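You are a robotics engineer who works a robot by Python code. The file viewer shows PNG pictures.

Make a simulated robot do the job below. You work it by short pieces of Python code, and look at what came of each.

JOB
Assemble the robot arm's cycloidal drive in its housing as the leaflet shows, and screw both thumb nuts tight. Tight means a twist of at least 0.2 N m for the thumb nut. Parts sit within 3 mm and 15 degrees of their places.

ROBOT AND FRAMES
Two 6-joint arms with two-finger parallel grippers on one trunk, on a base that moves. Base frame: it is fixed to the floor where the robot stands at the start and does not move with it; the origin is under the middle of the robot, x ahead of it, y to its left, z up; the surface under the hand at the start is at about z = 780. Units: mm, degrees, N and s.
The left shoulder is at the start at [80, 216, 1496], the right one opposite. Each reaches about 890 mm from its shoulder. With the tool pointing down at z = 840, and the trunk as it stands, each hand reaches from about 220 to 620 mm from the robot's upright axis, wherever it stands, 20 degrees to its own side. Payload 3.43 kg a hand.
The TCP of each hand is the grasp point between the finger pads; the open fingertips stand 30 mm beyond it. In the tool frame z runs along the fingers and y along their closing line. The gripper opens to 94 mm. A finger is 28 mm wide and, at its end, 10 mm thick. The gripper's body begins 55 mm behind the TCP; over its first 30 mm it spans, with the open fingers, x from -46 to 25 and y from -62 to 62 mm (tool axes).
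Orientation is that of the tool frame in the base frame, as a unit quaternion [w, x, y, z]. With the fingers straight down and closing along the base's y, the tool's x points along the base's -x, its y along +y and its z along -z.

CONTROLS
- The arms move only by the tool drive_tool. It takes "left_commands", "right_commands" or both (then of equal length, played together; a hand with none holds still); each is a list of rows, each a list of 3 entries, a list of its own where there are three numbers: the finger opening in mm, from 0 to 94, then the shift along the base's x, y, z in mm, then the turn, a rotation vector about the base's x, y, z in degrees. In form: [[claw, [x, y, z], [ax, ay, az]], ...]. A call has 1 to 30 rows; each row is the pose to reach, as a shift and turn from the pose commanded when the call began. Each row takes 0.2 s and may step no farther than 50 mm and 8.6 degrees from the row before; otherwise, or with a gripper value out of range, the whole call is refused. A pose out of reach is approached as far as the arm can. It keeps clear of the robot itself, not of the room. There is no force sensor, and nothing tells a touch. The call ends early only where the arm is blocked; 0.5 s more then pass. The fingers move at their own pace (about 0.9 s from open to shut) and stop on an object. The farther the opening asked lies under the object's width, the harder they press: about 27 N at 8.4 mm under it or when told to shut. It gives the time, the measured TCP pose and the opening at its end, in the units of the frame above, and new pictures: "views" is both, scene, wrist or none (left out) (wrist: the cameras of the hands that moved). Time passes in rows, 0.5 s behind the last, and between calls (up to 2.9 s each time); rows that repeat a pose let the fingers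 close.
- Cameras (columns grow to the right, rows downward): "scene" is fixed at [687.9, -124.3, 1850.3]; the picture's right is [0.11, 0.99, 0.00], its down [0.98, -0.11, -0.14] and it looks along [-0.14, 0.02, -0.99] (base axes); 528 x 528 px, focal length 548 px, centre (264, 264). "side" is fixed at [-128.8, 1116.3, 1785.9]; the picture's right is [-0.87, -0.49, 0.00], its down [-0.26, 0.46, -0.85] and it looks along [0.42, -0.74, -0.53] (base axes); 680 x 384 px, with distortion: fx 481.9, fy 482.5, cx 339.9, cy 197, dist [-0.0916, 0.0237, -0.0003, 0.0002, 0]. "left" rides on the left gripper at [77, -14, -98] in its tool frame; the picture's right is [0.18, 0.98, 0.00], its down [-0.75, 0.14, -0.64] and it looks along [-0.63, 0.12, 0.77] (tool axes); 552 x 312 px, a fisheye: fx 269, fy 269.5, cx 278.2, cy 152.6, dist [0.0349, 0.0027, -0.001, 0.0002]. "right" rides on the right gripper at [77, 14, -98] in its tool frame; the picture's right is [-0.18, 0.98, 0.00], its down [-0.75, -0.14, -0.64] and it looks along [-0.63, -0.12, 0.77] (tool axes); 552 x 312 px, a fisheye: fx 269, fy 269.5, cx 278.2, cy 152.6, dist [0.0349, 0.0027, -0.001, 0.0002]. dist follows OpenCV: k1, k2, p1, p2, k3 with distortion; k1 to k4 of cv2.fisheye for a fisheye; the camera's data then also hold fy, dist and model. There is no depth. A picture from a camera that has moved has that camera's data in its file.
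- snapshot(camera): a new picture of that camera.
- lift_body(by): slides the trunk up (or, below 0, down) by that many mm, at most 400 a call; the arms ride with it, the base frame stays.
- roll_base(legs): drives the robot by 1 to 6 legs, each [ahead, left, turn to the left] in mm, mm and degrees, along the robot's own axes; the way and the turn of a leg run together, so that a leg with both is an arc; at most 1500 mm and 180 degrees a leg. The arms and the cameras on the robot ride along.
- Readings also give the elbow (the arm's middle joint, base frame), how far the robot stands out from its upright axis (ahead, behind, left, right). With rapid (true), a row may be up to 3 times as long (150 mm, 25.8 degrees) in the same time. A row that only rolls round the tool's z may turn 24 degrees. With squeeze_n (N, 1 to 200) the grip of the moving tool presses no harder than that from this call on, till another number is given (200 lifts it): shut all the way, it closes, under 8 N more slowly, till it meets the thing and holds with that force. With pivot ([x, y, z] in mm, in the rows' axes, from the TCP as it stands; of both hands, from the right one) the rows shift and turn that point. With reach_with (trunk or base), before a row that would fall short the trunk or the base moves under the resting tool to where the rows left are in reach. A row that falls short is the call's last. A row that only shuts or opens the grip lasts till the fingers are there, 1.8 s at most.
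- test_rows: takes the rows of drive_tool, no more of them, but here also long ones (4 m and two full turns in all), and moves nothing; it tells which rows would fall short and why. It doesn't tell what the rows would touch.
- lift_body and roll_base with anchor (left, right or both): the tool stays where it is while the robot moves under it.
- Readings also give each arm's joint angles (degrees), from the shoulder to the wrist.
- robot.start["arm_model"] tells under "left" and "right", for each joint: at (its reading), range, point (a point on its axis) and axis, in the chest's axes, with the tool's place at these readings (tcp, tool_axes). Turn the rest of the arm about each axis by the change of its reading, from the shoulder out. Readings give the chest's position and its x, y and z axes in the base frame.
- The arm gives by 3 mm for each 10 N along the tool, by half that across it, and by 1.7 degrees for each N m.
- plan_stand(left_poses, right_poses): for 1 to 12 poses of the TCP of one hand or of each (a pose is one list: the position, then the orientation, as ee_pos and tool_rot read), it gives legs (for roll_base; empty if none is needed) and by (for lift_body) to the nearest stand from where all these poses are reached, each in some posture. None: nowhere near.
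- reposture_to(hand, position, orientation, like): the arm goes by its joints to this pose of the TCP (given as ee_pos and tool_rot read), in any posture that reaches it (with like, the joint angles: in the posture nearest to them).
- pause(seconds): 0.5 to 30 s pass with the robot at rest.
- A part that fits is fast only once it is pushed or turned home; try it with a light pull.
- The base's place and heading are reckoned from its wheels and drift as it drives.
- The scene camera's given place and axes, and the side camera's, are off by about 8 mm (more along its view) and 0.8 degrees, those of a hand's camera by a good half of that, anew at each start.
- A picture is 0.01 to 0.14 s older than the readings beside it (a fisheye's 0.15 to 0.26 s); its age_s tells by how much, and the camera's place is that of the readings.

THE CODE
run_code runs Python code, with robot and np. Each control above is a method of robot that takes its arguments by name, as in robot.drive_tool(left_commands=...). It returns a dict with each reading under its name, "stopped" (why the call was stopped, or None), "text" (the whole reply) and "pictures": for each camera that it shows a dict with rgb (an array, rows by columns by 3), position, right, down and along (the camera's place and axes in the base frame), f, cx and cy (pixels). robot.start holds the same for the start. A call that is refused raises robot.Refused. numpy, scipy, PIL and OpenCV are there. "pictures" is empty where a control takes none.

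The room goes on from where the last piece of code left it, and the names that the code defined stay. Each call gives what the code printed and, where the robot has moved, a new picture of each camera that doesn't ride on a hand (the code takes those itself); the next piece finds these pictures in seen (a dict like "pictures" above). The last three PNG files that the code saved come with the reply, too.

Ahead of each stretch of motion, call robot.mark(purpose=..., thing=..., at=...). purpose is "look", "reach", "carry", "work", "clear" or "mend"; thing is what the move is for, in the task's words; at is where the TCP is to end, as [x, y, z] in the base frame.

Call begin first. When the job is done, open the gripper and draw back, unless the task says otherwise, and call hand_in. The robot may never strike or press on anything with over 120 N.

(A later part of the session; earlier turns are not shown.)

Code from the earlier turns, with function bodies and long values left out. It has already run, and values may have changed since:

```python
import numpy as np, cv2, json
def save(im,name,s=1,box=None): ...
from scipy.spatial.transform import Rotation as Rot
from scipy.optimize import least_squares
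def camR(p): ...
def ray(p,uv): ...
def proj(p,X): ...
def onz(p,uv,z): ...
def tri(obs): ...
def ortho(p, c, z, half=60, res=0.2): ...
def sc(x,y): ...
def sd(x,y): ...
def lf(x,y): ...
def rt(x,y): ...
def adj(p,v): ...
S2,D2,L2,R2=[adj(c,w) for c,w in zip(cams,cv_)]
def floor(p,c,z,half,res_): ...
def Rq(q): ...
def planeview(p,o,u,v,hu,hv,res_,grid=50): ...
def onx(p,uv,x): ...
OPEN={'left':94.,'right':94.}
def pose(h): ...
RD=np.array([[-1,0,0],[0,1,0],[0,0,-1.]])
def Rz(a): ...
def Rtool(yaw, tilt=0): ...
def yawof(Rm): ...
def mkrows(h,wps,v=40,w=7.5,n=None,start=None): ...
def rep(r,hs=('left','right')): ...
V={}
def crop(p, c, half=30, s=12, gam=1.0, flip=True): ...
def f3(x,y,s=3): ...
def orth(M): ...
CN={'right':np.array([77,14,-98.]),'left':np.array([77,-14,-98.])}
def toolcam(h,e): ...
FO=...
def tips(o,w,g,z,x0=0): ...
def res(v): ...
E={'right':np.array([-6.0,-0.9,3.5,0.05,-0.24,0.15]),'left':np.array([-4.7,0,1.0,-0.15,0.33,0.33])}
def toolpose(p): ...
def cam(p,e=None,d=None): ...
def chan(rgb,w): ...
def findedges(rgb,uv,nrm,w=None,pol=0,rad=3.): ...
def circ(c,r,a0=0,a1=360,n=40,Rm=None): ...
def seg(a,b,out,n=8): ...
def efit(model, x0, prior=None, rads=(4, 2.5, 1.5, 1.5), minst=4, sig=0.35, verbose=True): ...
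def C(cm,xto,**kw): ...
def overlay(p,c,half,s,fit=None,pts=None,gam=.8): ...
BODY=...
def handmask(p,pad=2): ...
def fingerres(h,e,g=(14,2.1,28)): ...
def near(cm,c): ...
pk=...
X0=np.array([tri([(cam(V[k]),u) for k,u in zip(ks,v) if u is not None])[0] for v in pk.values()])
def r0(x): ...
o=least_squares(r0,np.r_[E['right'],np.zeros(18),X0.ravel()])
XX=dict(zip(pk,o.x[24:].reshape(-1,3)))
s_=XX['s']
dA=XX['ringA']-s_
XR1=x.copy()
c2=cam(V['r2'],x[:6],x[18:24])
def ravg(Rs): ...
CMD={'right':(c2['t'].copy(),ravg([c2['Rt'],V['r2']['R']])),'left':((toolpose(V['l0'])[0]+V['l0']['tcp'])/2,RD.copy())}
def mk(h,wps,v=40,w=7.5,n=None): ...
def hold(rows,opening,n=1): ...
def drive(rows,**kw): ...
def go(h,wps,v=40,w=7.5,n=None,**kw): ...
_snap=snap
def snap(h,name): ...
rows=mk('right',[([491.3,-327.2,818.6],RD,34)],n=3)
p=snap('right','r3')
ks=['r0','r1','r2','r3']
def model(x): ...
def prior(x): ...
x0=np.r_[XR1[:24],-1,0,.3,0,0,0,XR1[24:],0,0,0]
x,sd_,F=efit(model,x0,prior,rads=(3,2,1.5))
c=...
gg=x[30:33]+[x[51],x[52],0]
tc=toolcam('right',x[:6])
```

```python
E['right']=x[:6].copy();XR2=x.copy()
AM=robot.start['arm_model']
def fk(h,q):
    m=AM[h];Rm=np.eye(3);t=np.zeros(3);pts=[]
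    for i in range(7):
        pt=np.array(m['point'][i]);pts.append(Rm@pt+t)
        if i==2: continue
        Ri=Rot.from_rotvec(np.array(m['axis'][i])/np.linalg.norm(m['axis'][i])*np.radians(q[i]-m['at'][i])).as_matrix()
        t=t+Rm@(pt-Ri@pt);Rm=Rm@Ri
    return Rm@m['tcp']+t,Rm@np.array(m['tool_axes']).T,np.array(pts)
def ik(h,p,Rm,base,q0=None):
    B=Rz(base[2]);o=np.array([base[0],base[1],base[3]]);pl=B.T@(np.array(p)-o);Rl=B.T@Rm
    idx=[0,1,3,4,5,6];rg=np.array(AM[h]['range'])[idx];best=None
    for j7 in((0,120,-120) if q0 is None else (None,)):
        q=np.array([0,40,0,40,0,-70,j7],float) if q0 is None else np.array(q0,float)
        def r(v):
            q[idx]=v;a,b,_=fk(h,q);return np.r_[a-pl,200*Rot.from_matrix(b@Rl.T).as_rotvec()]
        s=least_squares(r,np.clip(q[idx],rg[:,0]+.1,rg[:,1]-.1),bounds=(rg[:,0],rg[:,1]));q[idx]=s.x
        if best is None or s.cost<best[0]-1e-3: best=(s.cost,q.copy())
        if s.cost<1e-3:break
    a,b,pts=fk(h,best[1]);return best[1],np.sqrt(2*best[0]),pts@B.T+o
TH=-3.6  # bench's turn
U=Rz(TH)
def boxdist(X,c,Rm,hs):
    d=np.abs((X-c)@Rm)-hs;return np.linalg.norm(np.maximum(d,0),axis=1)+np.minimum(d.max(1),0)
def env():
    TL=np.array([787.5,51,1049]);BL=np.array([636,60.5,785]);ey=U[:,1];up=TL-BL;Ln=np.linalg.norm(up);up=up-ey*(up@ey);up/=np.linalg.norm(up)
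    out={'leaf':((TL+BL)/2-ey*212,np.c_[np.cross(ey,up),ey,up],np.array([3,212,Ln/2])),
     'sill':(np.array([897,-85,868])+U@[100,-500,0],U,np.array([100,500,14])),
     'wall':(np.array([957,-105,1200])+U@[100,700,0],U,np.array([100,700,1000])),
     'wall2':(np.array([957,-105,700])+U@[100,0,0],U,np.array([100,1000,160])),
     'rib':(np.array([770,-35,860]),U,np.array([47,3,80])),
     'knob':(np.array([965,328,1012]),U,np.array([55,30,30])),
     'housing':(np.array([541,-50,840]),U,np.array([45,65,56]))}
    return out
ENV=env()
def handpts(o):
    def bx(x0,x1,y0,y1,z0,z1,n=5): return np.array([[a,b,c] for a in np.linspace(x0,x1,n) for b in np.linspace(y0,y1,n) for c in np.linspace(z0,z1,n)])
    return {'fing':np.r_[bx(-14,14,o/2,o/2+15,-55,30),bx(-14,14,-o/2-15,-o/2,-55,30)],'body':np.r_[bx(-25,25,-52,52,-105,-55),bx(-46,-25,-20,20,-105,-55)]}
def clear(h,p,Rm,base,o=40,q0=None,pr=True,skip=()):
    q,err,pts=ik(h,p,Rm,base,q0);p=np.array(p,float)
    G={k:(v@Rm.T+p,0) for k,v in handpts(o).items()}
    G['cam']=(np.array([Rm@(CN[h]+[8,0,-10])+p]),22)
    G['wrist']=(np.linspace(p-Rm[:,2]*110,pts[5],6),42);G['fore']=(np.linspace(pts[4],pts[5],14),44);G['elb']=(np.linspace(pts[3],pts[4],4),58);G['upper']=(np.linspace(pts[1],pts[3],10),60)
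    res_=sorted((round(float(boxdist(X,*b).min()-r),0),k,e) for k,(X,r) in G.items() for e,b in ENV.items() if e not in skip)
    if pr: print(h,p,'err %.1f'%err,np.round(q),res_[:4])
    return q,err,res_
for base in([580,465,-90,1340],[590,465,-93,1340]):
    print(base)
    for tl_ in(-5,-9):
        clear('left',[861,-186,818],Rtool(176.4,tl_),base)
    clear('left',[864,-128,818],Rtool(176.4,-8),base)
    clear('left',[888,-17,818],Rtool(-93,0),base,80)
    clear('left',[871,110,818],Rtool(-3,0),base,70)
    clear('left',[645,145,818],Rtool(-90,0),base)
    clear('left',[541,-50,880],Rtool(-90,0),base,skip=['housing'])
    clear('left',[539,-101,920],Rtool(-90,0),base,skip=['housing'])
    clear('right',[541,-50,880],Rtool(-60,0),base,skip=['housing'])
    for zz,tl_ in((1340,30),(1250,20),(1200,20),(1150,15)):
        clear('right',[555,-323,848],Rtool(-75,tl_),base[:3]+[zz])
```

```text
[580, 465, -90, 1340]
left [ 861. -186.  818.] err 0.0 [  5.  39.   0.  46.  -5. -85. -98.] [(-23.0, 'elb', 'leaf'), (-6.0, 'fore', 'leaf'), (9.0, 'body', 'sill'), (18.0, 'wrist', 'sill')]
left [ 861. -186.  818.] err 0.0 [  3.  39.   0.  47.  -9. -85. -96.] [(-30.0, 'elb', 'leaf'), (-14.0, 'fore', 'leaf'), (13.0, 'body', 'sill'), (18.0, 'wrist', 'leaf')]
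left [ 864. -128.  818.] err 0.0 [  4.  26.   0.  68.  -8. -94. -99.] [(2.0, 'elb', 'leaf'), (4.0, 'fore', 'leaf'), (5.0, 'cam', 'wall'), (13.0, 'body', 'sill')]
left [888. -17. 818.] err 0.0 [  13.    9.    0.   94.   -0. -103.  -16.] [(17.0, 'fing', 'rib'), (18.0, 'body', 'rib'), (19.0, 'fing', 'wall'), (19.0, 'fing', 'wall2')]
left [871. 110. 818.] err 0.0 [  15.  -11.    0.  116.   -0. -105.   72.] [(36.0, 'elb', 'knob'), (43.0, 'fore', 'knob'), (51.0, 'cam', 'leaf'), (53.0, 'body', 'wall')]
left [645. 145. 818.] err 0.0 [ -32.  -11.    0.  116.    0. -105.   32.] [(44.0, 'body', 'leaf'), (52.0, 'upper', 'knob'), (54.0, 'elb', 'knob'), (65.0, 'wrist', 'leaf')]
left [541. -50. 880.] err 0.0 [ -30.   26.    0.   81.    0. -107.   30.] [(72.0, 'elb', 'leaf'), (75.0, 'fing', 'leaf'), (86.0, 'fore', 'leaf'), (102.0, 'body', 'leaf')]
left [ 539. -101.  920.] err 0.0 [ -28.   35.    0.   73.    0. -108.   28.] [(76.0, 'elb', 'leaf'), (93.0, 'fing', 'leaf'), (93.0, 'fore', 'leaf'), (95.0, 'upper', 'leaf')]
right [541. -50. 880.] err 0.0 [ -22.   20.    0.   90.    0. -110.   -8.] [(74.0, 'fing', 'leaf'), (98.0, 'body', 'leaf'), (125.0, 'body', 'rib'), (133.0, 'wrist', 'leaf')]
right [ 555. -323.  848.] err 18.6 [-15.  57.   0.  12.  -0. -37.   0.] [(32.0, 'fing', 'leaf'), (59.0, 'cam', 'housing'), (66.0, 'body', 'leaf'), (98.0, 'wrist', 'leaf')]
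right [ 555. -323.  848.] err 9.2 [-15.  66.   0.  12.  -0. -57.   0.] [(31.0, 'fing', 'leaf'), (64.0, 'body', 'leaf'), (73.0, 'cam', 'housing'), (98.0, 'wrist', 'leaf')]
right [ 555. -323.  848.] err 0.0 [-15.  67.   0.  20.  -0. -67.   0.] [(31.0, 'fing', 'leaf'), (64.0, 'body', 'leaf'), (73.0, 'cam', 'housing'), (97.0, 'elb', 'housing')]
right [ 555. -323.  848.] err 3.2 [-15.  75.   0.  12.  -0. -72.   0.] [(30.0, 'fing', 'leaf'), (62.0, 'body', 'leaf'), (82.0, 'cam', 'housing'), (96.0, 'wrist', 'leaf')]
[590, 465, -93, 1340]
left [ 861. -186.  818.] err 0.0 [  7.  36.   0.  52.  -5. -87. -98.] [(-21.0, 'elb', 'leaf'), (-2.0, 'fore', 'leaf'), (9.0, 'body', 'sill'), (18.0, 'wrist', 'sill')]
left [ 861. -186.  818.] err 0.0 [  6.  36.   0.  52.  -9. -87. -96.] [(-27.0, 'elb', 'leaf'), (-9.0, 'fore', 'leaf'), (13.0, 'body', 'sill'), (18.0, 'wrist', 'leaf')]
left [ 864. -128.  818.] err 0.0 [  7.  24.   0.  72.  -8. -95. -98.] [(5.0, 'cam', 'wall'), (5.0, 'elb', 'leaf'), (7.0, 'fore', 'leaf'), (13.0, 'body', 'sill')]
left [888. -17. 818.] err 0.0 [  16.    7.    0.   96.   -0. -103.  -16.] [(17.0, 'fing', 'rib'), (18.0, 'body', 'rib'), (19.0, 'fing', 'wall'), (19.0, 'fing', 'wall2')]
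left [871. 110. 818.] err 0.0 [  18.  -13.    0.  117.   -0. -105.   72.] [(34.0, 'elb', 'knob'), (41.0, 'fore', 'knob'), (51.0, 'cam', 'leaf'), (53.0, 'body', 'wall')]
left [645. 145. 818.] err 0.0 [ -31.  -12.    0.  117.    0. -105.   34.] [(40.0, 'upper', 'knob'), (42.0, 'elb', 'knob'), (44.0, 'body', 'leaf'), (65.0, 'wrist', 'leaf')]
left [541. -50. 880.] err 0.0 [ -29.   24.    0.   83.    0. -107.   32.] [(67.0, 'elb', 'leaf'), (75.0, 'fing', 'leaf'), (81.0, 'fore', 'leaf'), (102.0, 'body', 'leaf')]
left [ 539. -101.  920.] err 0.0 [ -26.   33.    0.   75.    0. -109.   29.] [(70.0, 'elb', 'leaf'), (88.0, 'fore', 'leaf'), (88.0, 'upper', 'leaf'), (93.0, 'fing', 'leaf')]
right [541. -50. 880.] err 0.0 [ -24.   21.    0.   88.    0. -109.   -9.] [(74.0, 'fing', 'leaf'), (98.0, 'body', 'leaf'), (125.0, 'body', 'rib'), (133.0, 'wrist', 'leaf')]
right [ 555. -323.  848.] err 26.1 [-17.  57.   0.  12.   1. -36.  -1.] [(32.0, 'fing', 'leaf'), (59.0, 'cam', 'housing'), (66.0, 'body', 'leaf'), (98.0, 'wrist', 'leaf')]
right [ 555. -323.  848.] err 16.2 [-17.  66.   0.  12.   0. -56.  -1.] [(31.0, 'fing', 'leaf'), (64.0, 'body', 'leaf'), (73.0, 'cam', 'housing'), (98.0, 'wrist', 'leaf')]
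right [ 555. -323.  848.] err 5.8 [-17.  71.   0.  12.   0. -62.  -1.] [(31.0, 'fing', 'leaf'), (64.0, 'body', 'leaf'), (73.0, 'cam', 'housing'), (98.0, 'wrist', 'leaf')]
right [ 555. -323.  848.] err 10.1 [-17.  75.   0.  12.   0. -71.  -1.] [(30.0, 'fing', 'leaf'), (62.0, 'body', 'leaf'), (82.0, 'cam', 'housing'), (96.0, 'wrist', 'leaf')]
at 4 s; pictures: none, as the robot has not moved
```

```python
for base in([600,455,-92],[620,455,-92],[625,455,-95]):
    for zz in(1380,1410,1430):
        print(base,zz)
        clear('left',[861,-186,818],Rtool(176.4,-7),base+[zz],q0=[5,39,0,46,-5,-85,-98])
    clear('left',[871,110,818],Rtool(-3,0),base+[1420],70)
    clear('left',[888,-17,818],Rtool(-93,0),base+[1420],80)
    clear('left',[539,-101,920],Rtool(-90,0),base+[1420],skip=['housing'])
    clear('left',[541,-50,870],Rtool(-90,0),base+[1420],skip=['housing'])
    clear('right',[541,-50,880],Rtool(-60,0),base+[1420],skip=['housing'])
    for zz,tl_ in((1300,30),(1250,22),(1200,17)):
        clear('right',[555,-323,848],Rtool(-77,tl_),base+[zz],q0=[-15,57,0,20,0,-50,0])
print(robot.plan_stand(left_poses=[[861,-186,818,0,1,0,0]]))
```

```text
[600, 455, -92] 1380
left [ 861. -186.  818.] err 0.0 [  4.  37.   0.  44.  -7. -80. -95.] [(-18.0, 'elb', 'leaf'), (-4.0, 'fore', 'leaf'), (11.0, 'body', 'sill'), (20.0, 'fing', 'sill')]
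[600, 455, -92] 1410
left [ 861. -186.  818.] err 0.0 [  4.  41.   0.  30.  -7. -70. -94.] [(1.0, 'elb', 'leaf'), (6.0, 'fore', 'leaf'), (11.0, 'body', 'sill'), (20.0, 'fing', 'sill')]
[600, 455, -92] 1430
left [ 861. -186.  818.] err 2.7 [  4.  48.   0.  12.  -8. -59. -92.] [(11.0, 'body', 'sill'), (11.0, 'fore', 'leaf'), (20.0, 'fing', 'sill'), (20.0, 'wrist', 'sill')]
left [871. 110. 818.] err 0.0 [ 15. -14.   0. 104.  -0. -90.  74.] [(28.0, 'elb', 'knob'), (35.0, 'fore', 'knob'), (51.0, 'cam', 'leaf'), (53.0, 'body', 'wall')]
left [888. -17. 818.] err 0.0 [ 13.   6.   0.  83.  -0. -89. -14.] [(17.0, 'fing', 'rib'), (18.0, 'body', 'rib'), (19.0, 'fing', 'wall'), (19.0, 'fing', 'wall2')]
left [ 539. -101.  920.] err 0.0 [-28.  32.   0.  63.   0. -95.  30.] [(92.0, 'elb', 'leaf'), (93.0, 'fing', 'leaf'), (106.0, 'fore', 'leaf'), (111.0, 'upper', 'leaf')]
left [541. -50. 870.] err 0.0 [-31.  24.   0.  68.   0. -92.  33.] [(70.0, 'fing', 'leaf'), (84.0, 'elb', 'leaf'), (97.0, 'body', 'leaf'), (98.0, 'fore', 'leaf')]
right [541. -50. 880.] err 0.0 [-22.  17.   0.  80.   0. -97. -10.] [(74.0, 'fing', 'leaf'), (98.0, 'body', 'leaf'), (125.0, 'body', 'rib'), (133.0, 'wrist', 'leaf')]
right [ 555. -323.  848.] err 0.0 [-16.  56.   0.  21.  -1. -47.   1.] [(31.0, 'fing', 'leaf'), (58.0, 'cam', 'housing'), (64.0, 'body', 'leaf'), (97.0, 'wrist', 'leaf')]
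right [ 555. -323.  848.] err 0.0 [-16.  65.   0.  15.  -0. -58.   1.] [(31.0, 'fing', 'leaf'), (64.0, 'body', 'leaf'), (69.0, 'cam', 'housing'), (97.0, 'wrist', 'leaf')]
right [ 555. -323.  848.] err 0.7 [-16.  71.   0.  12.  -0. -66.   1.] [(31.0, 'fing', 'leaf'), (62.0, 'body', 'leaf'), (77.0, 'cam', 'housing'), (96.0, 'wrist', 'leaf')]
[620, 455, -92] 1380
left [ 861. -186.  818.] err 0.0 [  2.  36.   0.  44.  -7. -80. -93.] [(-11.0, 'elb', 'leaf'), (3.0, 'fore', 'leaf'), (11.0, 'body', 'sill'), (20.0, 'fing', 'sill')]
[620, 455, -92] 1410
left [ 861. -186.  818.] err 0.0 [  2.  40.   0.  31.  -7. -71. -92.] [(6.0, 'elb', 'leaf'), (10.0, 'fore', 'leaf'), (11.0, 'body', 'sill'), (20.0, 'fing', 'sill')]
[620, 455, -92] 1430
left [ 861. -186.  818.] err 2.4 [  2.  48.   0.  12.  -8. -59. -90.] [(11.0, 'body', 'sill'), (13.0, 'fore', 'leaf'), (20.0, 'fing', 'sill'), (20.0, 'wrist', 'sill')]
left [871. 110. 818.] err 0.0 [ 10. -15.   0. 105.  -0. -90.  79.] [(12.0, 'elb', 'knob'), (21.0, 'fore', 'knob'), (49.0, 'upper', 'knob'), (51.0, 'cam', 'leaf')]
left [888. -17. 818.] err 0.0 [ 10.   6.   0.  84.  -0. -89. -11.] [(9.0, 'upper', 'knob'), (11.0, 'elb', 'knob'), (17.0, 'fing', 'rib'), (18.0, 'body', 'rib')]
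left [ 539. -101.  920.] err 0.0 [-30.  34.   0.  60.   0. -94.  32.] [(88.0, 'elb', 'leaf'), (93.0, 'fing', 'leaf'), (94.0, 'upper', 'wall'), (103.0, 'fore', 'leaf')]
left [541. -50. 870.] err 0.0 [-33.  26.   0.  64.   0. -90.  35.] [(70.0, 'fing', 'leaf'), (80.0, 'elb', 'leaf'), (94.0, 'fore', 'leaf'), (94.0, 'upper', 'wall')]
right [541. -50. 880.] err 0.0 [-20.  16.   0.  81.   0. -97. -12.] [(74.0, 'fing', 'leaf'), (98.0, 'body', 'leaf'), (125.0, 'body', 'rib'), (133.0, 'wrist', 'leaf')]
right [ 555. -323.  848.] err 0.0 [-14.  53.   0.  28.   1. -51.  -1.] [(31.0, 'fing', 'leaf'), (58.0, 'cam', 'housing'), (64.0, 'body', 'leaf'), (97.0, 'wrist', 'leaf')]
right [ 555. -323.  848.] err 0.0 [-14.  60.   0.  26.   0. -63.  -1.] [(31.0, 'fing', 'leaf'), (64.0, 'body', 'leaf'), (69.0, 'cam', 'housing'), (97.0, 'wrist', 'leaf')]
right [ 555. -323.  848.] err 0.0 [-14.  66.   0.  24.   0. -72.  -1.] [(31.0, 'fing', 'leaf'), (62.0, 'body', 'leaf'), (77.0, 'cam', 'housing'), (92.0, 'elb', 'housing')]
[625, 455, -95] 1380
left [ 861. -186.  818.] err 0.0 [  5.  34.   0.  49.  -7. -82. -93.] [(-12.0, 'elb', 'leaf'), (2.0, 'fore', 'leaf'), (11.0, 'body', 'sill'), (20.0, 'fing', 'sill')]
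[625, 455, -95] 1410
left [ 861. -186.  818.] err 0.0 [  5.  36.   0.  39.  -7. -75. -92.] [(-3.0, 'elb', 'leaf'), (8.0, 'fore', 'leaf'), (11.0, 'body', 'sill'), (20.0, 'fing', 'sill')]
[625, 455, -95] 1430
left [ 861. -186.  818.] err 0.0 [  5.  40.   0.  27.  -8. -67. -91.] [(11.0, 'body', 'sill'), (12.0, 'fore', 'leaf'), (16.0, 'elb', 'leaf'), (20.0, 'fing', 'sill')]
left [871. 110. 818.] err 0.0 [ 14. -17.   0. 106.  -0. -90.  78.] [(13.0, 'elb', 'knob'), (22.0, 'fore', 'knob'), (51.0, 'cam', 'leaf'), (51.0, 'upper', 'knob')]
left [888. -17. 818.] err 0.0 [ 13.   4.   0.  86.  -0. -90. -11.] [(9.0, 'upper', 'knob'), (11.0, 'elb', 'knob'), (17.0, 'fing', 'rib'), (18.0, 'body', 'rib')]
left [ 539. -101.  920.] err 0.0 [-28.  32.   0.  63.   0. -95.  33.] [(83.0, 'elb', 'leaf'), (93.0, 'fing', 'leaf'), (93.0, 'upper', 'wall'), (99.0, 'fore', 'leaf')]
left [541. -50. 870.] err 0.0 [-31.  24.   0.  67.   0. -91.  36.] [(70.0, 'fing', 'leaf'), (76.0, 'elb', 'leaf'), (90.0, 'fore', 'leaf'), (93.0, 'upper', 'wall')]
right [541. -50. 880.] err 0.0 [-22.  18.   0.  79.   0. -96. -13.] [(74.0, 'fing', 'leaf'), (98.0, 'body', 'leaf'), (125.0, 'body', 'rib'), (133.0, 'wrist', 'leaf')]
right [ 555. -323.  848.] err 3.5 [-17.  61.   0.  12.   1. -42.  -2.] [(31.0, 'fing', 'leaf'), (58.0, 'cam', 'housing'), (64.0, 'body', 'leaf'), (97.0, 'wrist', 'leaf')]
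right [ 555. -323.  848.] err 4.7 [-17.  66.   0.  12.   1. -56.  -1.] [(31.0, 'fing', 'leaf'), (64.0, 'body', 'leaf'), (69.0, 'cam', 'housing'), (97.0, 'wrist', 'leaf')]
right [ 555. -323.  848.] err 5.4 [-17.  71.   0.  12.   0. -65.  -1.] [(31.0, 'fing', 'leaf'), (62.0, 'body', 'leaf'), (77.0, 'cam', 'housing'), (96.0, 'wrist', 'leaf')]
{'stopped': None, 'text': 'legs: [[150.0, -225.0, 0.0], [0.0, 0.0, -30.0]]\nby: -300.0', 'legs': [[150.0, -225.0, 0.0], [0.0, 0.0, -30.0]], 'by': -300.0, 'pictures': {}}
at 4 s; pictures: scene, side
```

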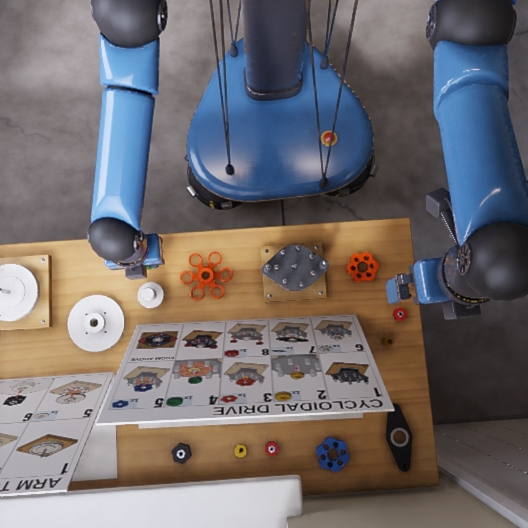

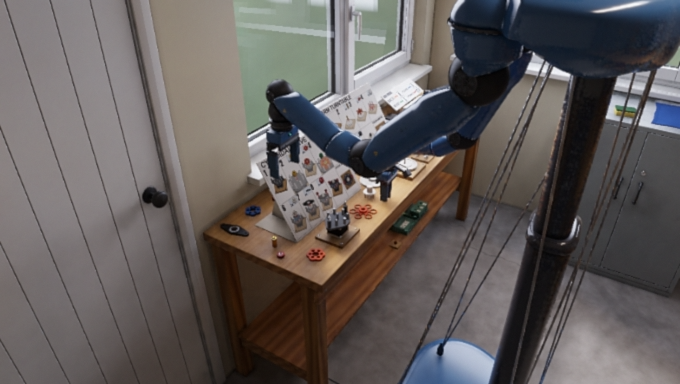

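```python
def leg(a,b):
    d=Rz(-a[2])[:2,:2]@(np.array(b[:2])-a[:2]);th=np.radians(b[2]-a[2])
    if abs(th)<1e-6: return [d[0],d[1],0.]
    Vm=np.array([[np.sin(th),-(1-np.cos(th))],[1-np.cos(th),np.sin(th)]])/th;u=np.linalg.solve(Vm,d);return [float(u[0]),float(u[1]),float(np.degrees(th))]
def along(a,l,n=20):
    out=[]
    for s in np.linspace(0,1,n)[1:]:
        th=np.radians(l[2]*s);Vm=np.array([[np.sin(th),-(1-np.cos(th))],[1-np.cos(th),np.sin(th)]])/th if abs(th)>1e-6 else np.eye(2)
        out.append(np.r_[np.array(a[:2])+Rz(a[2])[:2,:2]@Vm@(np.array(l[:2])*s),a[2]+l[2]*s])
    return out
foot=np.array([(250,0),(255,100),(255,190),(215,270),(150,305),(80,305),(-50,265),(-250,170),(-387,70),(-387,0)]);foot=np.r_[foot,foot[::-1]*[1,-1]]
foot=np.concatenate([np.linspace(foot[i],foot[i+1],6) for i in range(len(foot)-1)])
def tabd(b):
    X=foot@Rz(b[2])[:2,:2].T+b[:2];X=np.c_[X,np.zeros(len(X))]
    return boxdist(X,np.array([456,195,0])+Rz(-3)@[255,-800,0],Rz(-3),np.array([255,800,1000])).min(),X[:,0].max(),X[:,1].max()
P0=np.array([-1,1.7,0]);P2=np.array([610,535,-92.5])
for seq in([P0,P2],[P0,np.array([200,460,-46.]),P2],[P0,np.array([170,440,-42.]),P2]):
    ls=[leg(a,b) for a,b in zip(seq[:-1],seq[1:])];print(np.round(ls,1).tolist())
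    T=np.array([tabd(b) for a,l in zip(seq,ls) for b in along(a,l)]);print(T[:,0].min(),T[:,1].max(),T[:,2].max())
    for nm,hp in(('L',[675,110]),('R',[516,-240])):
        W=np.array([b[:2]+Rz(b[2])[:2,:2]@hp for a,l in zip(seq,ls) for b in along(a,l)]);print(nm,W[::6].round().tolist())
```

```text
[[41.7, 905.3, -92.5]]
66.78609158480695 911.2201565932398 928.1776223159947
L [[685.0, 102.0], [730.0, 24.0], [732.0, -65.0], [690.0, -144.0]]
R [[497.0, -234.0], [403.0, -176.0], [348.0, -80.0], [348.0, 30.0]]
[[6.1, 514.1, -46.0], [77.2, 421.4, -46.5]]
86.03539055151813 911.2201565932398 941.5212705938504
L [[679.0, 110.0], [707.0, 96.0], [730.0, 76.0], [748.0, 51.0], [747.0, -15.0], [730.0, -78.0], [697.0, -136.0]]
R [[505.0, -233.0], [453.0, -192.0], [412.0, -139.0], [386.0, -78.0], [364.0, -48.0], [351.0, -13.0], [347.0, 24.0]]
[[2.6, 481.2, -42.0], [85.3, 457.2, -50.5]]
86.3078564537669 911.2201565932397 941.9193788622542
L [[678.0, 111.0], [704.0, 103.0], [726.0, 89.0], [745.0, 70.0], [749.0, -2.0], [733.0, -72.0], [698.0, -135.0]]
R [[506.0, -233.0], [457.0, -192.0], [419.0, -142.0], [393.0, -84.0], [368.0, -53.0], [352.0, -16.0], [347.0, 23.0]]
at 4 s; pictures: none, as the robot has not moved
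```

```python
robot.mark(purpose='carry',thing='green cam',at=[516,-240,985])
go('right',[([492,-325,865],RD,0),([516,-240,985],RD,0)])
p=snap('right','r4');save(p['rgb'][::-1,::-1].copy(),'a.png',3)
print(p['open'])
```

```text
right [ 515.7 -239.   984.4] yaw -0.00 z-axis [0.23 0.  ] open 20.2 J [3.1, 13.0, 0.0, 90.6, 0.0, -103.4, -3.1] t 5.9
  read-cmd [-0.3  1.  -0.6] [ 0.   -0.23 -0.  ]
20.2
at 6 s; pictures: scene, side, a.png
```

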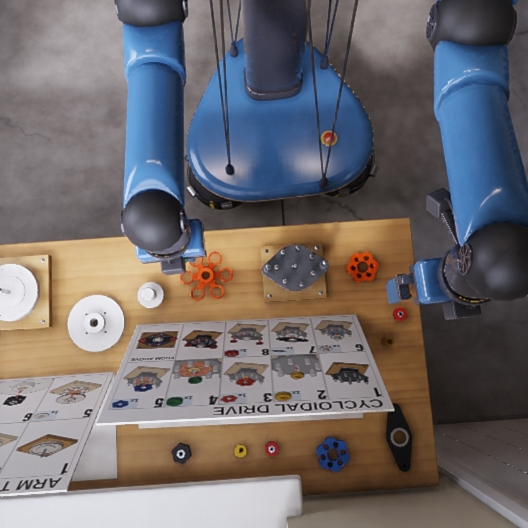

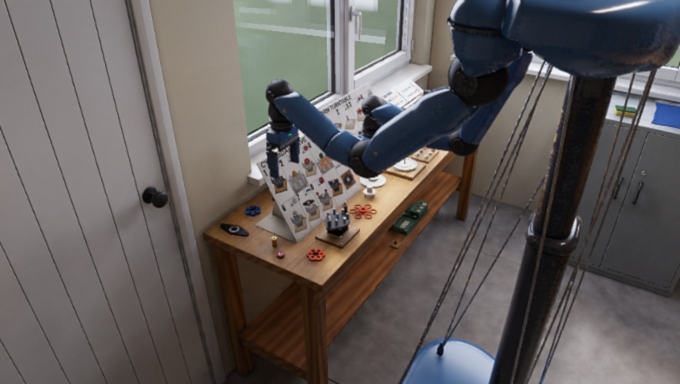

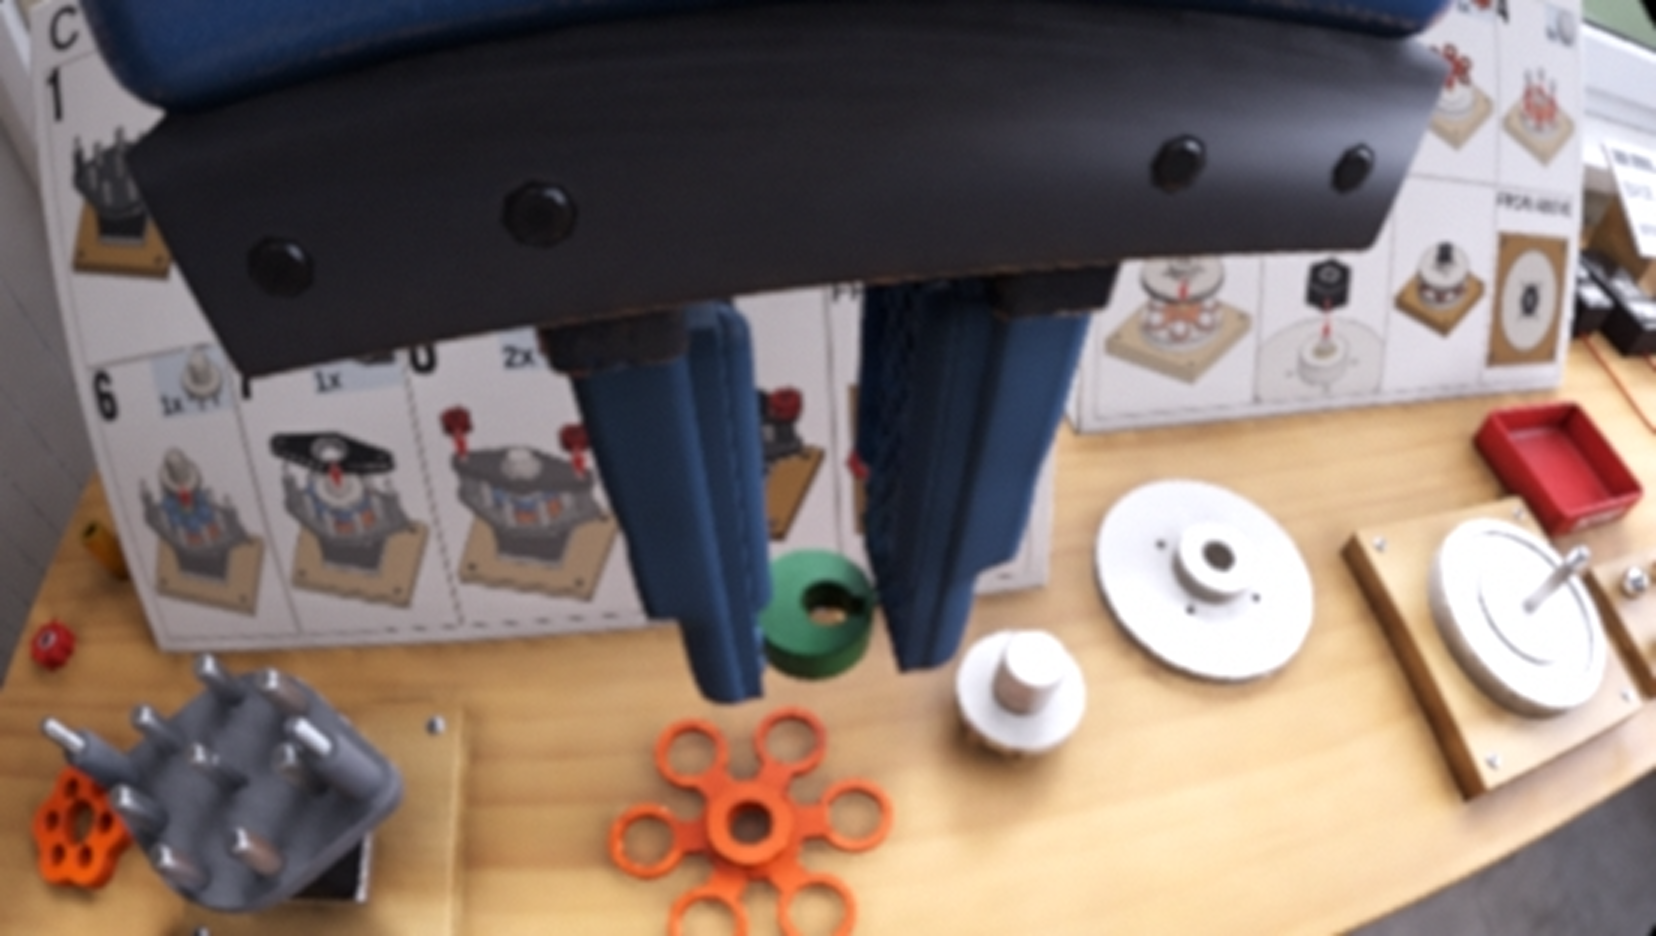

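```python
robot.mark(purpose='reach',thing='yellow cam',at=[856,-186,818])
r=robot.roll_base(legs=[[41.7,905.3,-92.5]]);rep(r);print(r['text'])
for h in('left','right'): CMD[h]=pose(h)
snap('right','r5');snap('left','l1')
save(np.hstack([crop(V[k],(280,105),(35,35),8,.7)[0] for k in('r3','r4','r5')]),'a.png')
save(V['l1']['rgb'][::-1,::-1].copy(),'l.png',3);save(V['r5']['rgb'][::-1,::-1].copy(),'r.png',3)
```

```text
left [ 714.9 -107.7 1124.5] yaw -90.16 z-axis [0.08 0.08] open 94.1 J [-10.8, 38.2, 0.0, 75.9, 0.0, -114.1, 10.8] t 11.0
right [366.1   4.3 984.2] yaw -90.16 z-axis [ 0.08 -0.24] open 20.2 J [3.1, 13.0, 0.0, 90.6, 0.0, -103.4, -3.1] t 11.0
time_s: 11.0
left_ee_pos: [714.9, -107.7, 1124.5]
left_tool_rot: [0.0, 0.708, 0.706, 0.001]
left_opening: 94.1
left_joint angles: [-10.8, 38.2, 0.0, 75.9, 0.0, -114.1, 10.8]
left_elbow: [774.3, 189.7, 1237.6]
right_ee_pos: [366.1, 4.3, 984.2]
right_tool_rot: [0.002, 0.708, 0.706, -0.001]
right_opening: 20.2
right_joint angles: [3.1, 13.0, 0.0, 90.6, 0.0, -103.4, -3.1]
right_elbow: [384.5, 322.8, 1149.6]
trunk travel left (down, up): [-827.0, 13.0]
robot x, y, heading: [607.7, 518.9, -89.8]
stands out: [674.0, 372.0, 367.0, 322.0]
chest position: [604.9, 521.1, 1495.4]
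chest axes: [[-0.0015, -1.0, 0.0], [1.0, -0.0015, 0.0012], [-0.0012, 0.0, 1.0]]
cut short: leg 1
at 11 s; pictures: scene, side, a.png, l.png, r.png
```

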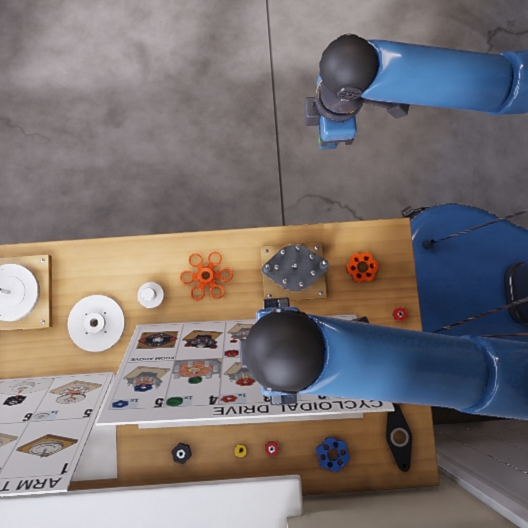

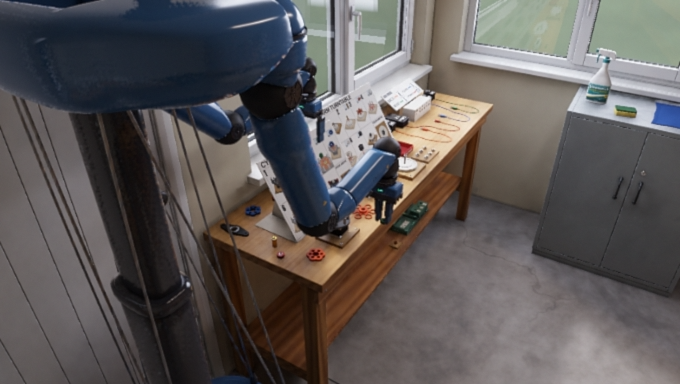

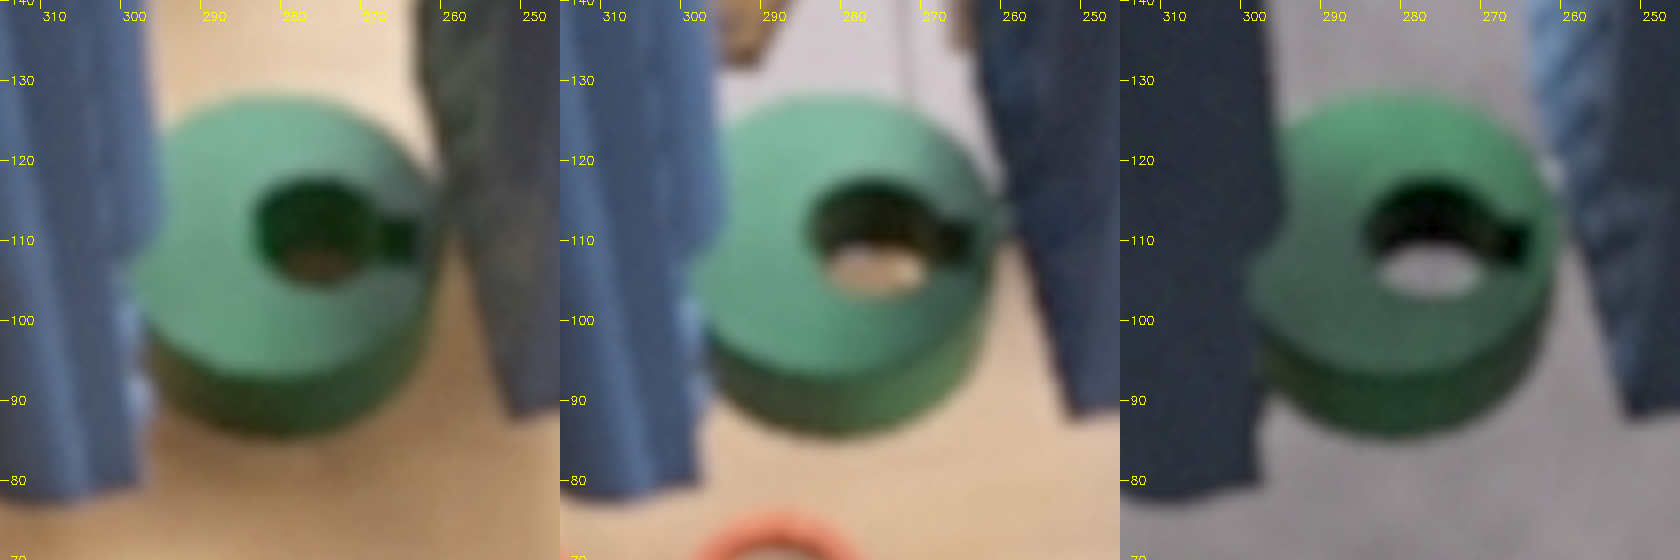

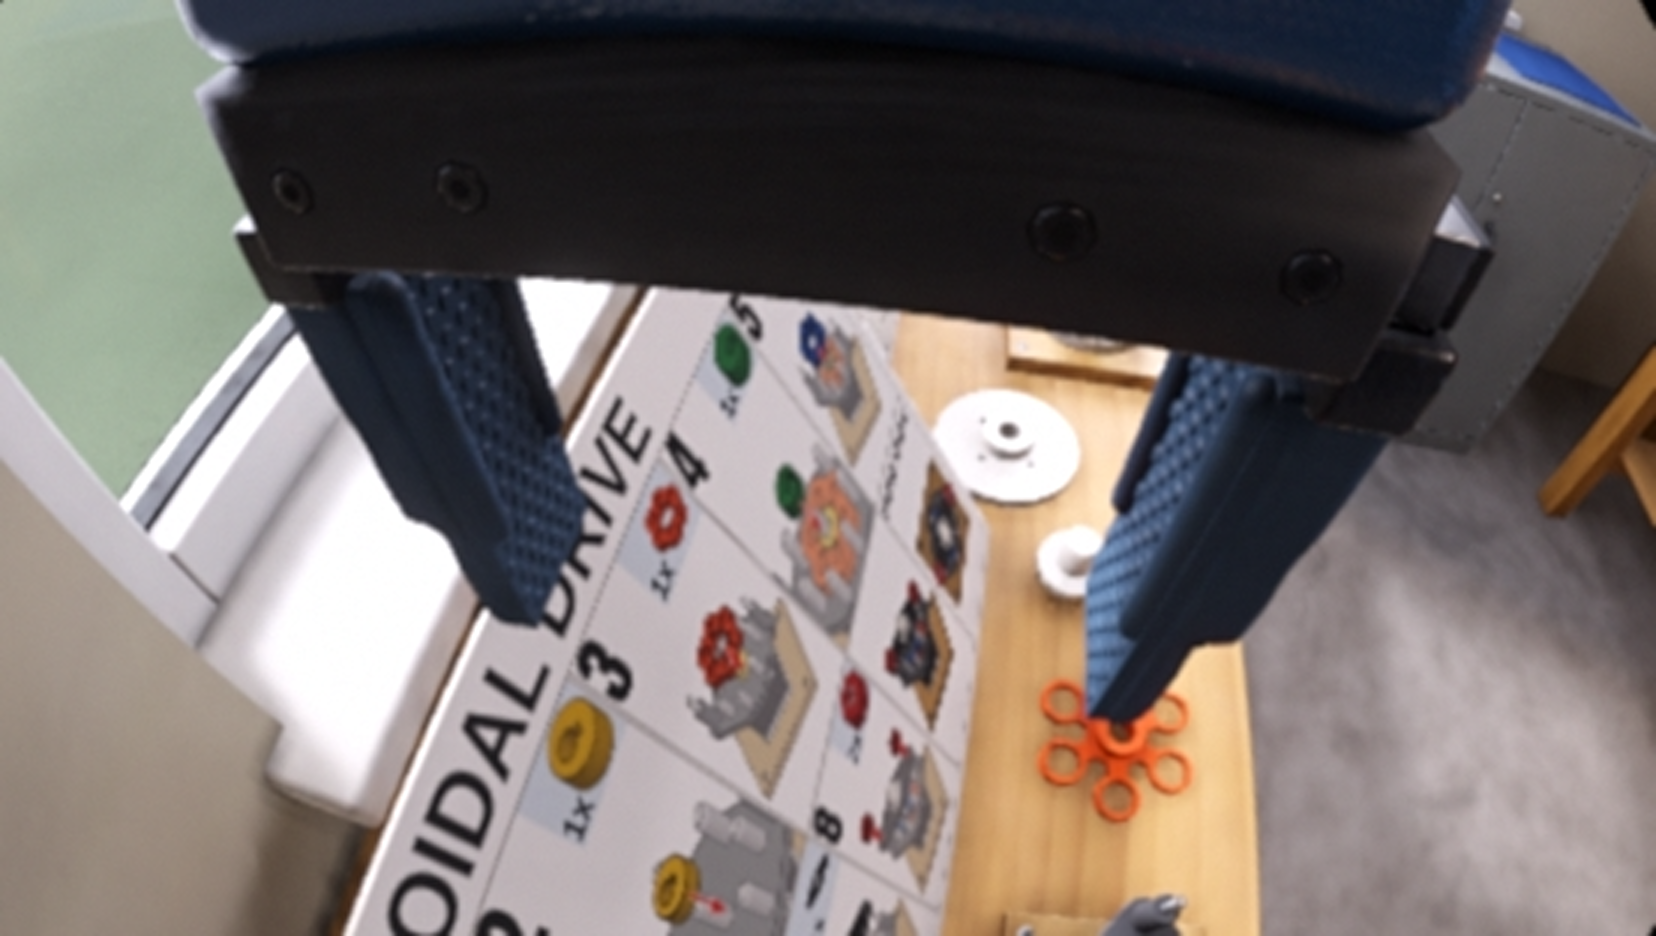

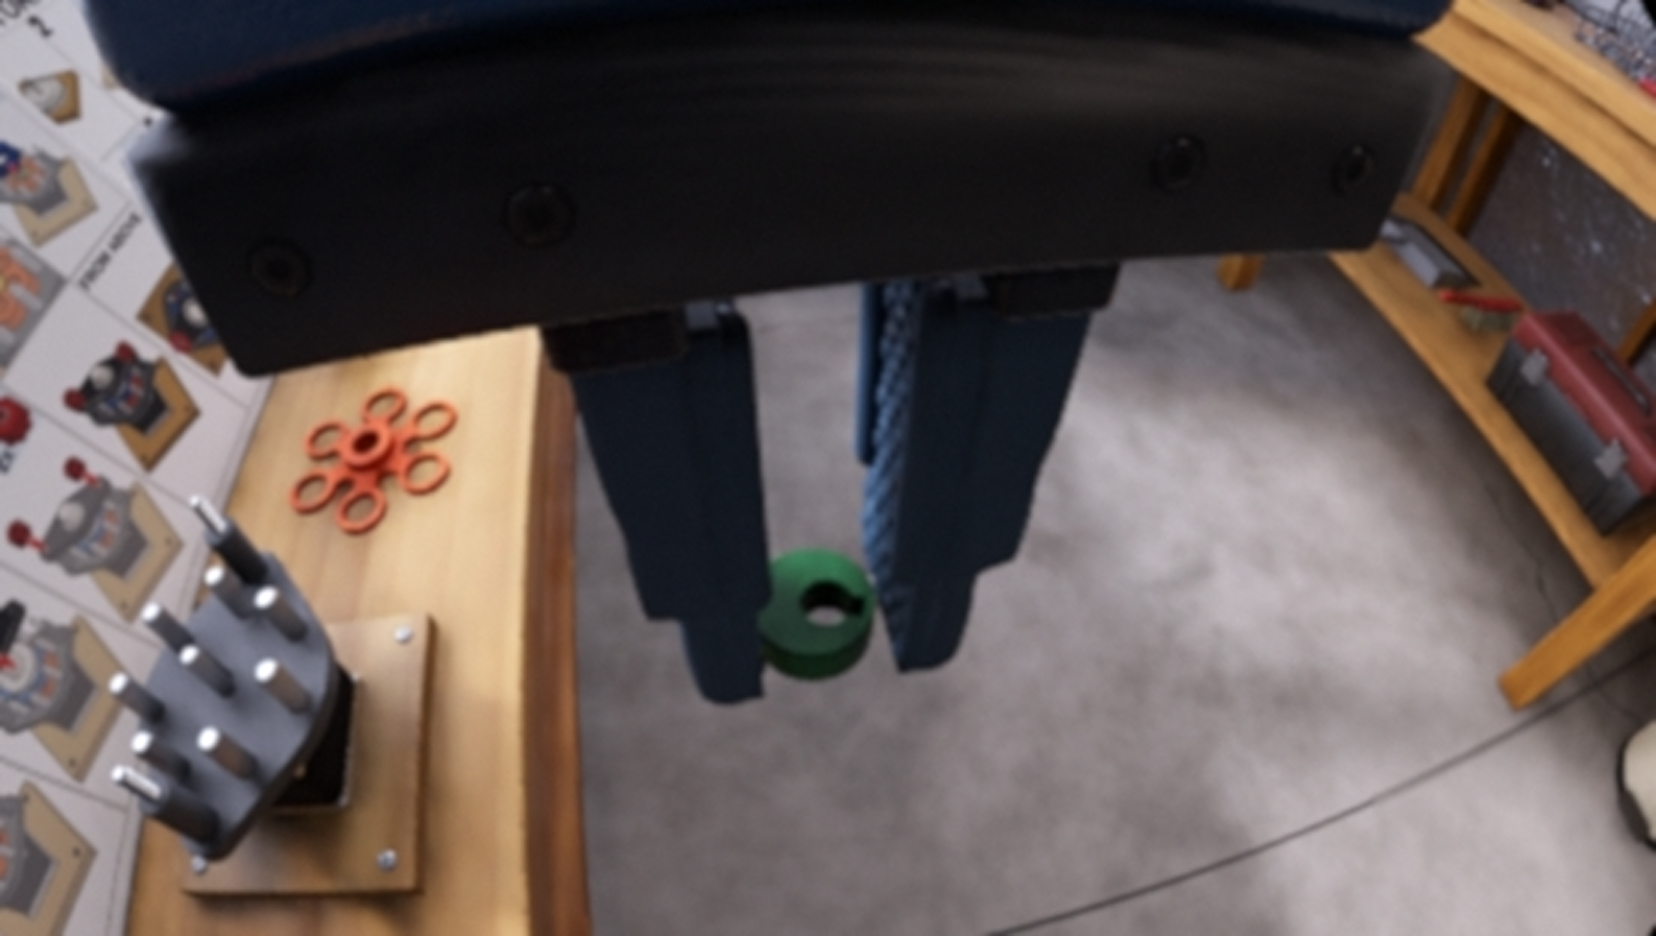

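```python
print({k:v for k,v in r.items() if k not in('pictures','text')})
Sn=dict(S2,rgb=seen['scene']['rgb']);Dn=dict(D2,rgb=seen['side']['rgb'])
b=np.array([607.7,518.9,-89.8])
fp=np.c_[foot@Rz(b[2])[:2,:2].T+b[:2],np.full(len(foot),195.)]
save(overlay(Sn,(455,330),(73,150),5,pts=fp,gam=.5),'a.png')
save(overlay(Dn,(240,310),(120,74),6,pts=fp,gam=.5),'l.png')
print('door foot',[onz(S2,u,0) for u in[(435,424),(480,421),(527,417)]])
print('door foot L',[onz(cam(V['l0']),(np.array(u)/2-.25),0) for u in[(627,130),(750,165),(865,197)]])
# hand camera check of the base's reckoning
print('star by left cam',onz(cam(V['l1']),f3(1122,730),799.7),' by right cam',onz(cam(V['r5']),f3(367,441),799.7),' before',XX['s'])
```

```text
{'stopped': None, 'time_s': 11.0, 'left_ee_pos': [714.9, -107.7, 1124.5], 'left_tool_rot': [0.0, 0.708, 0.706, 0.001], 'left_opening': 94.1, 'left_joint angles': [-10.8, 38.2, 0.0, 75.9, 0.0, -114.1, 10.8], 'left_elbow': [774.3, 189.7, 1237.6], 'right_ee_pos': [366.1, 4.3, 984.2], 'right_tool_rot': [0.002, 0.708, 0.706, -0.001], 'right_opening': 20.2, 'right_joint angles': [3.1, 13.0, 0.0, 90.6, 0.0, -103.4, -3.1], 'right_elbow': [384.5, 322.8, 1149.6], 'trunk travel left (down, up)': [-827.0, 13.0], 'robot x, y, heading': [607.7, 518.9, -89.8], 'stands out': [674.0, 372.0, 367.0, 322.0], 'chest position': [604.9, 521.1, 1495.4], 'chest axes': [[-0.0015, -1.0, 0.0], [1.0, -0.0015, 0.0012], [-0.0012, 0.0, 1.0]], 'cut short': 'leg 1'}
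door foot [array([986.51, 407.98,   0.  ]), array([993.55, 555.77,   0.  ]), array([998.21, 710.93,   0.  ])]
door foot L [array([990.56, 349.22,   0.  ]), array([1011.49,  683.41,    0.  ]), array([1016.08, 1060.07,    0.  ])]
star by left cam [ 564.07 -224.73  799.7 ]  by right cam [ 561.94 -222.54  799.7 ]  before [ 528.54 -216.82  799.7 ]
at 11 s; pictures: a.png, l.png
```

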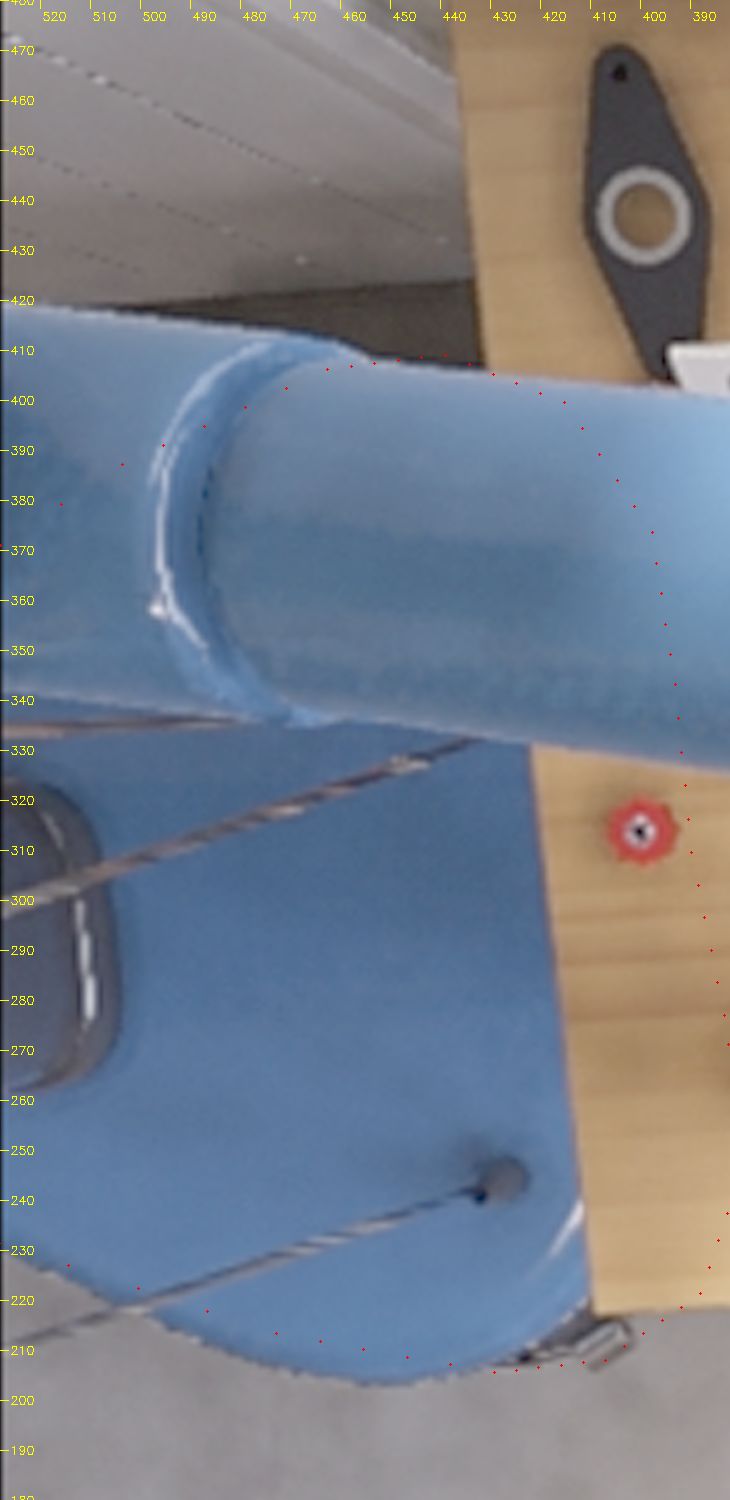

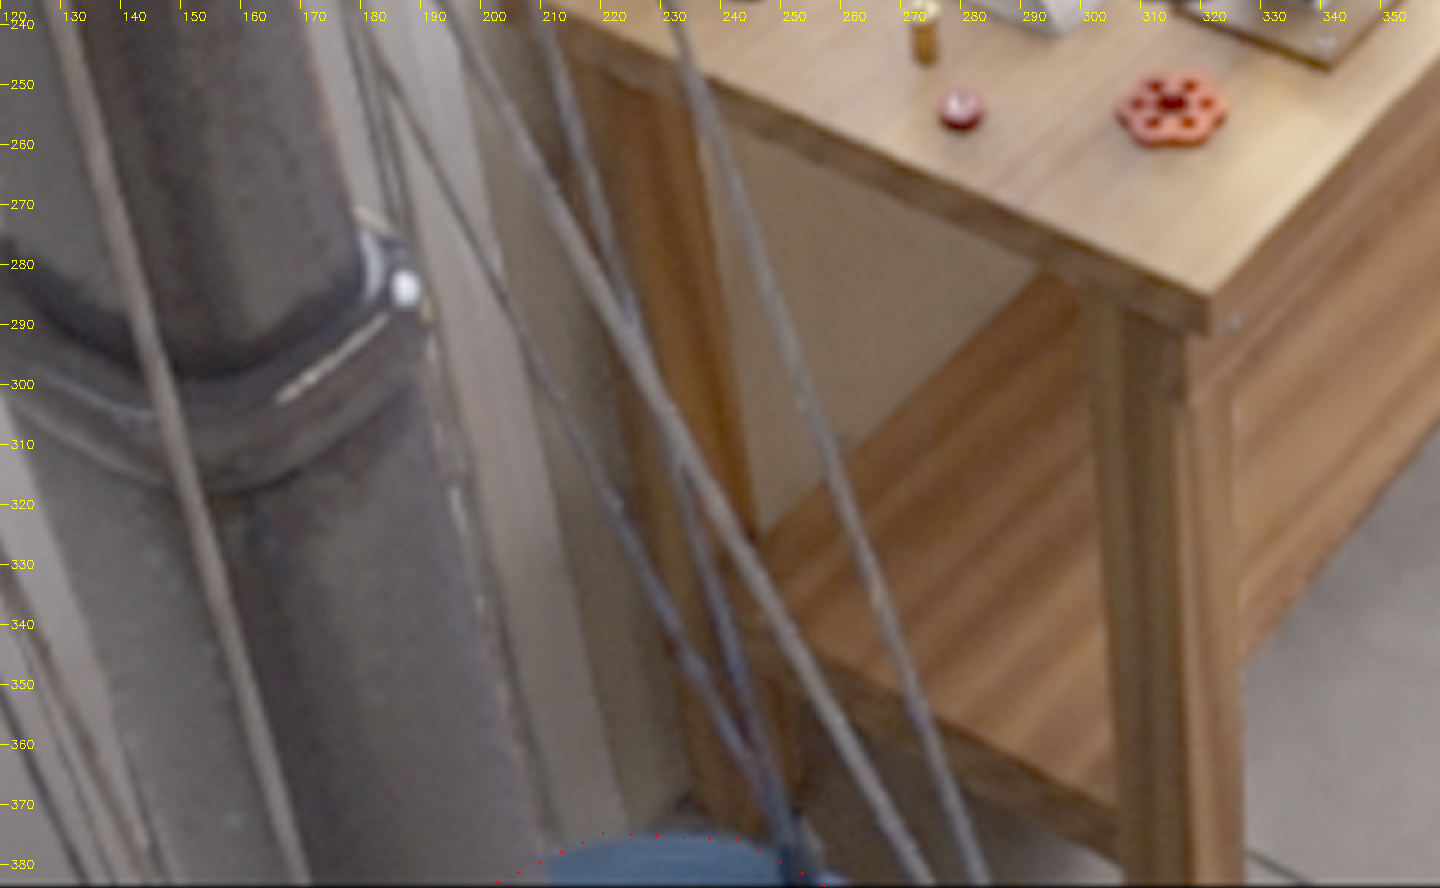

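```python
save(crop(V['l1'],(450,90),(90,90),8,.8)[0],'a.png')
save(crop(V['r5'],(470,85),(75,80),9,.7)[0],'l.png')
save(crop(V['r4'],(470,55),(80,55),10,.7)[0],'r.png')
```

```text
at 11 s; pictures: a.png, l.png, r.png
```

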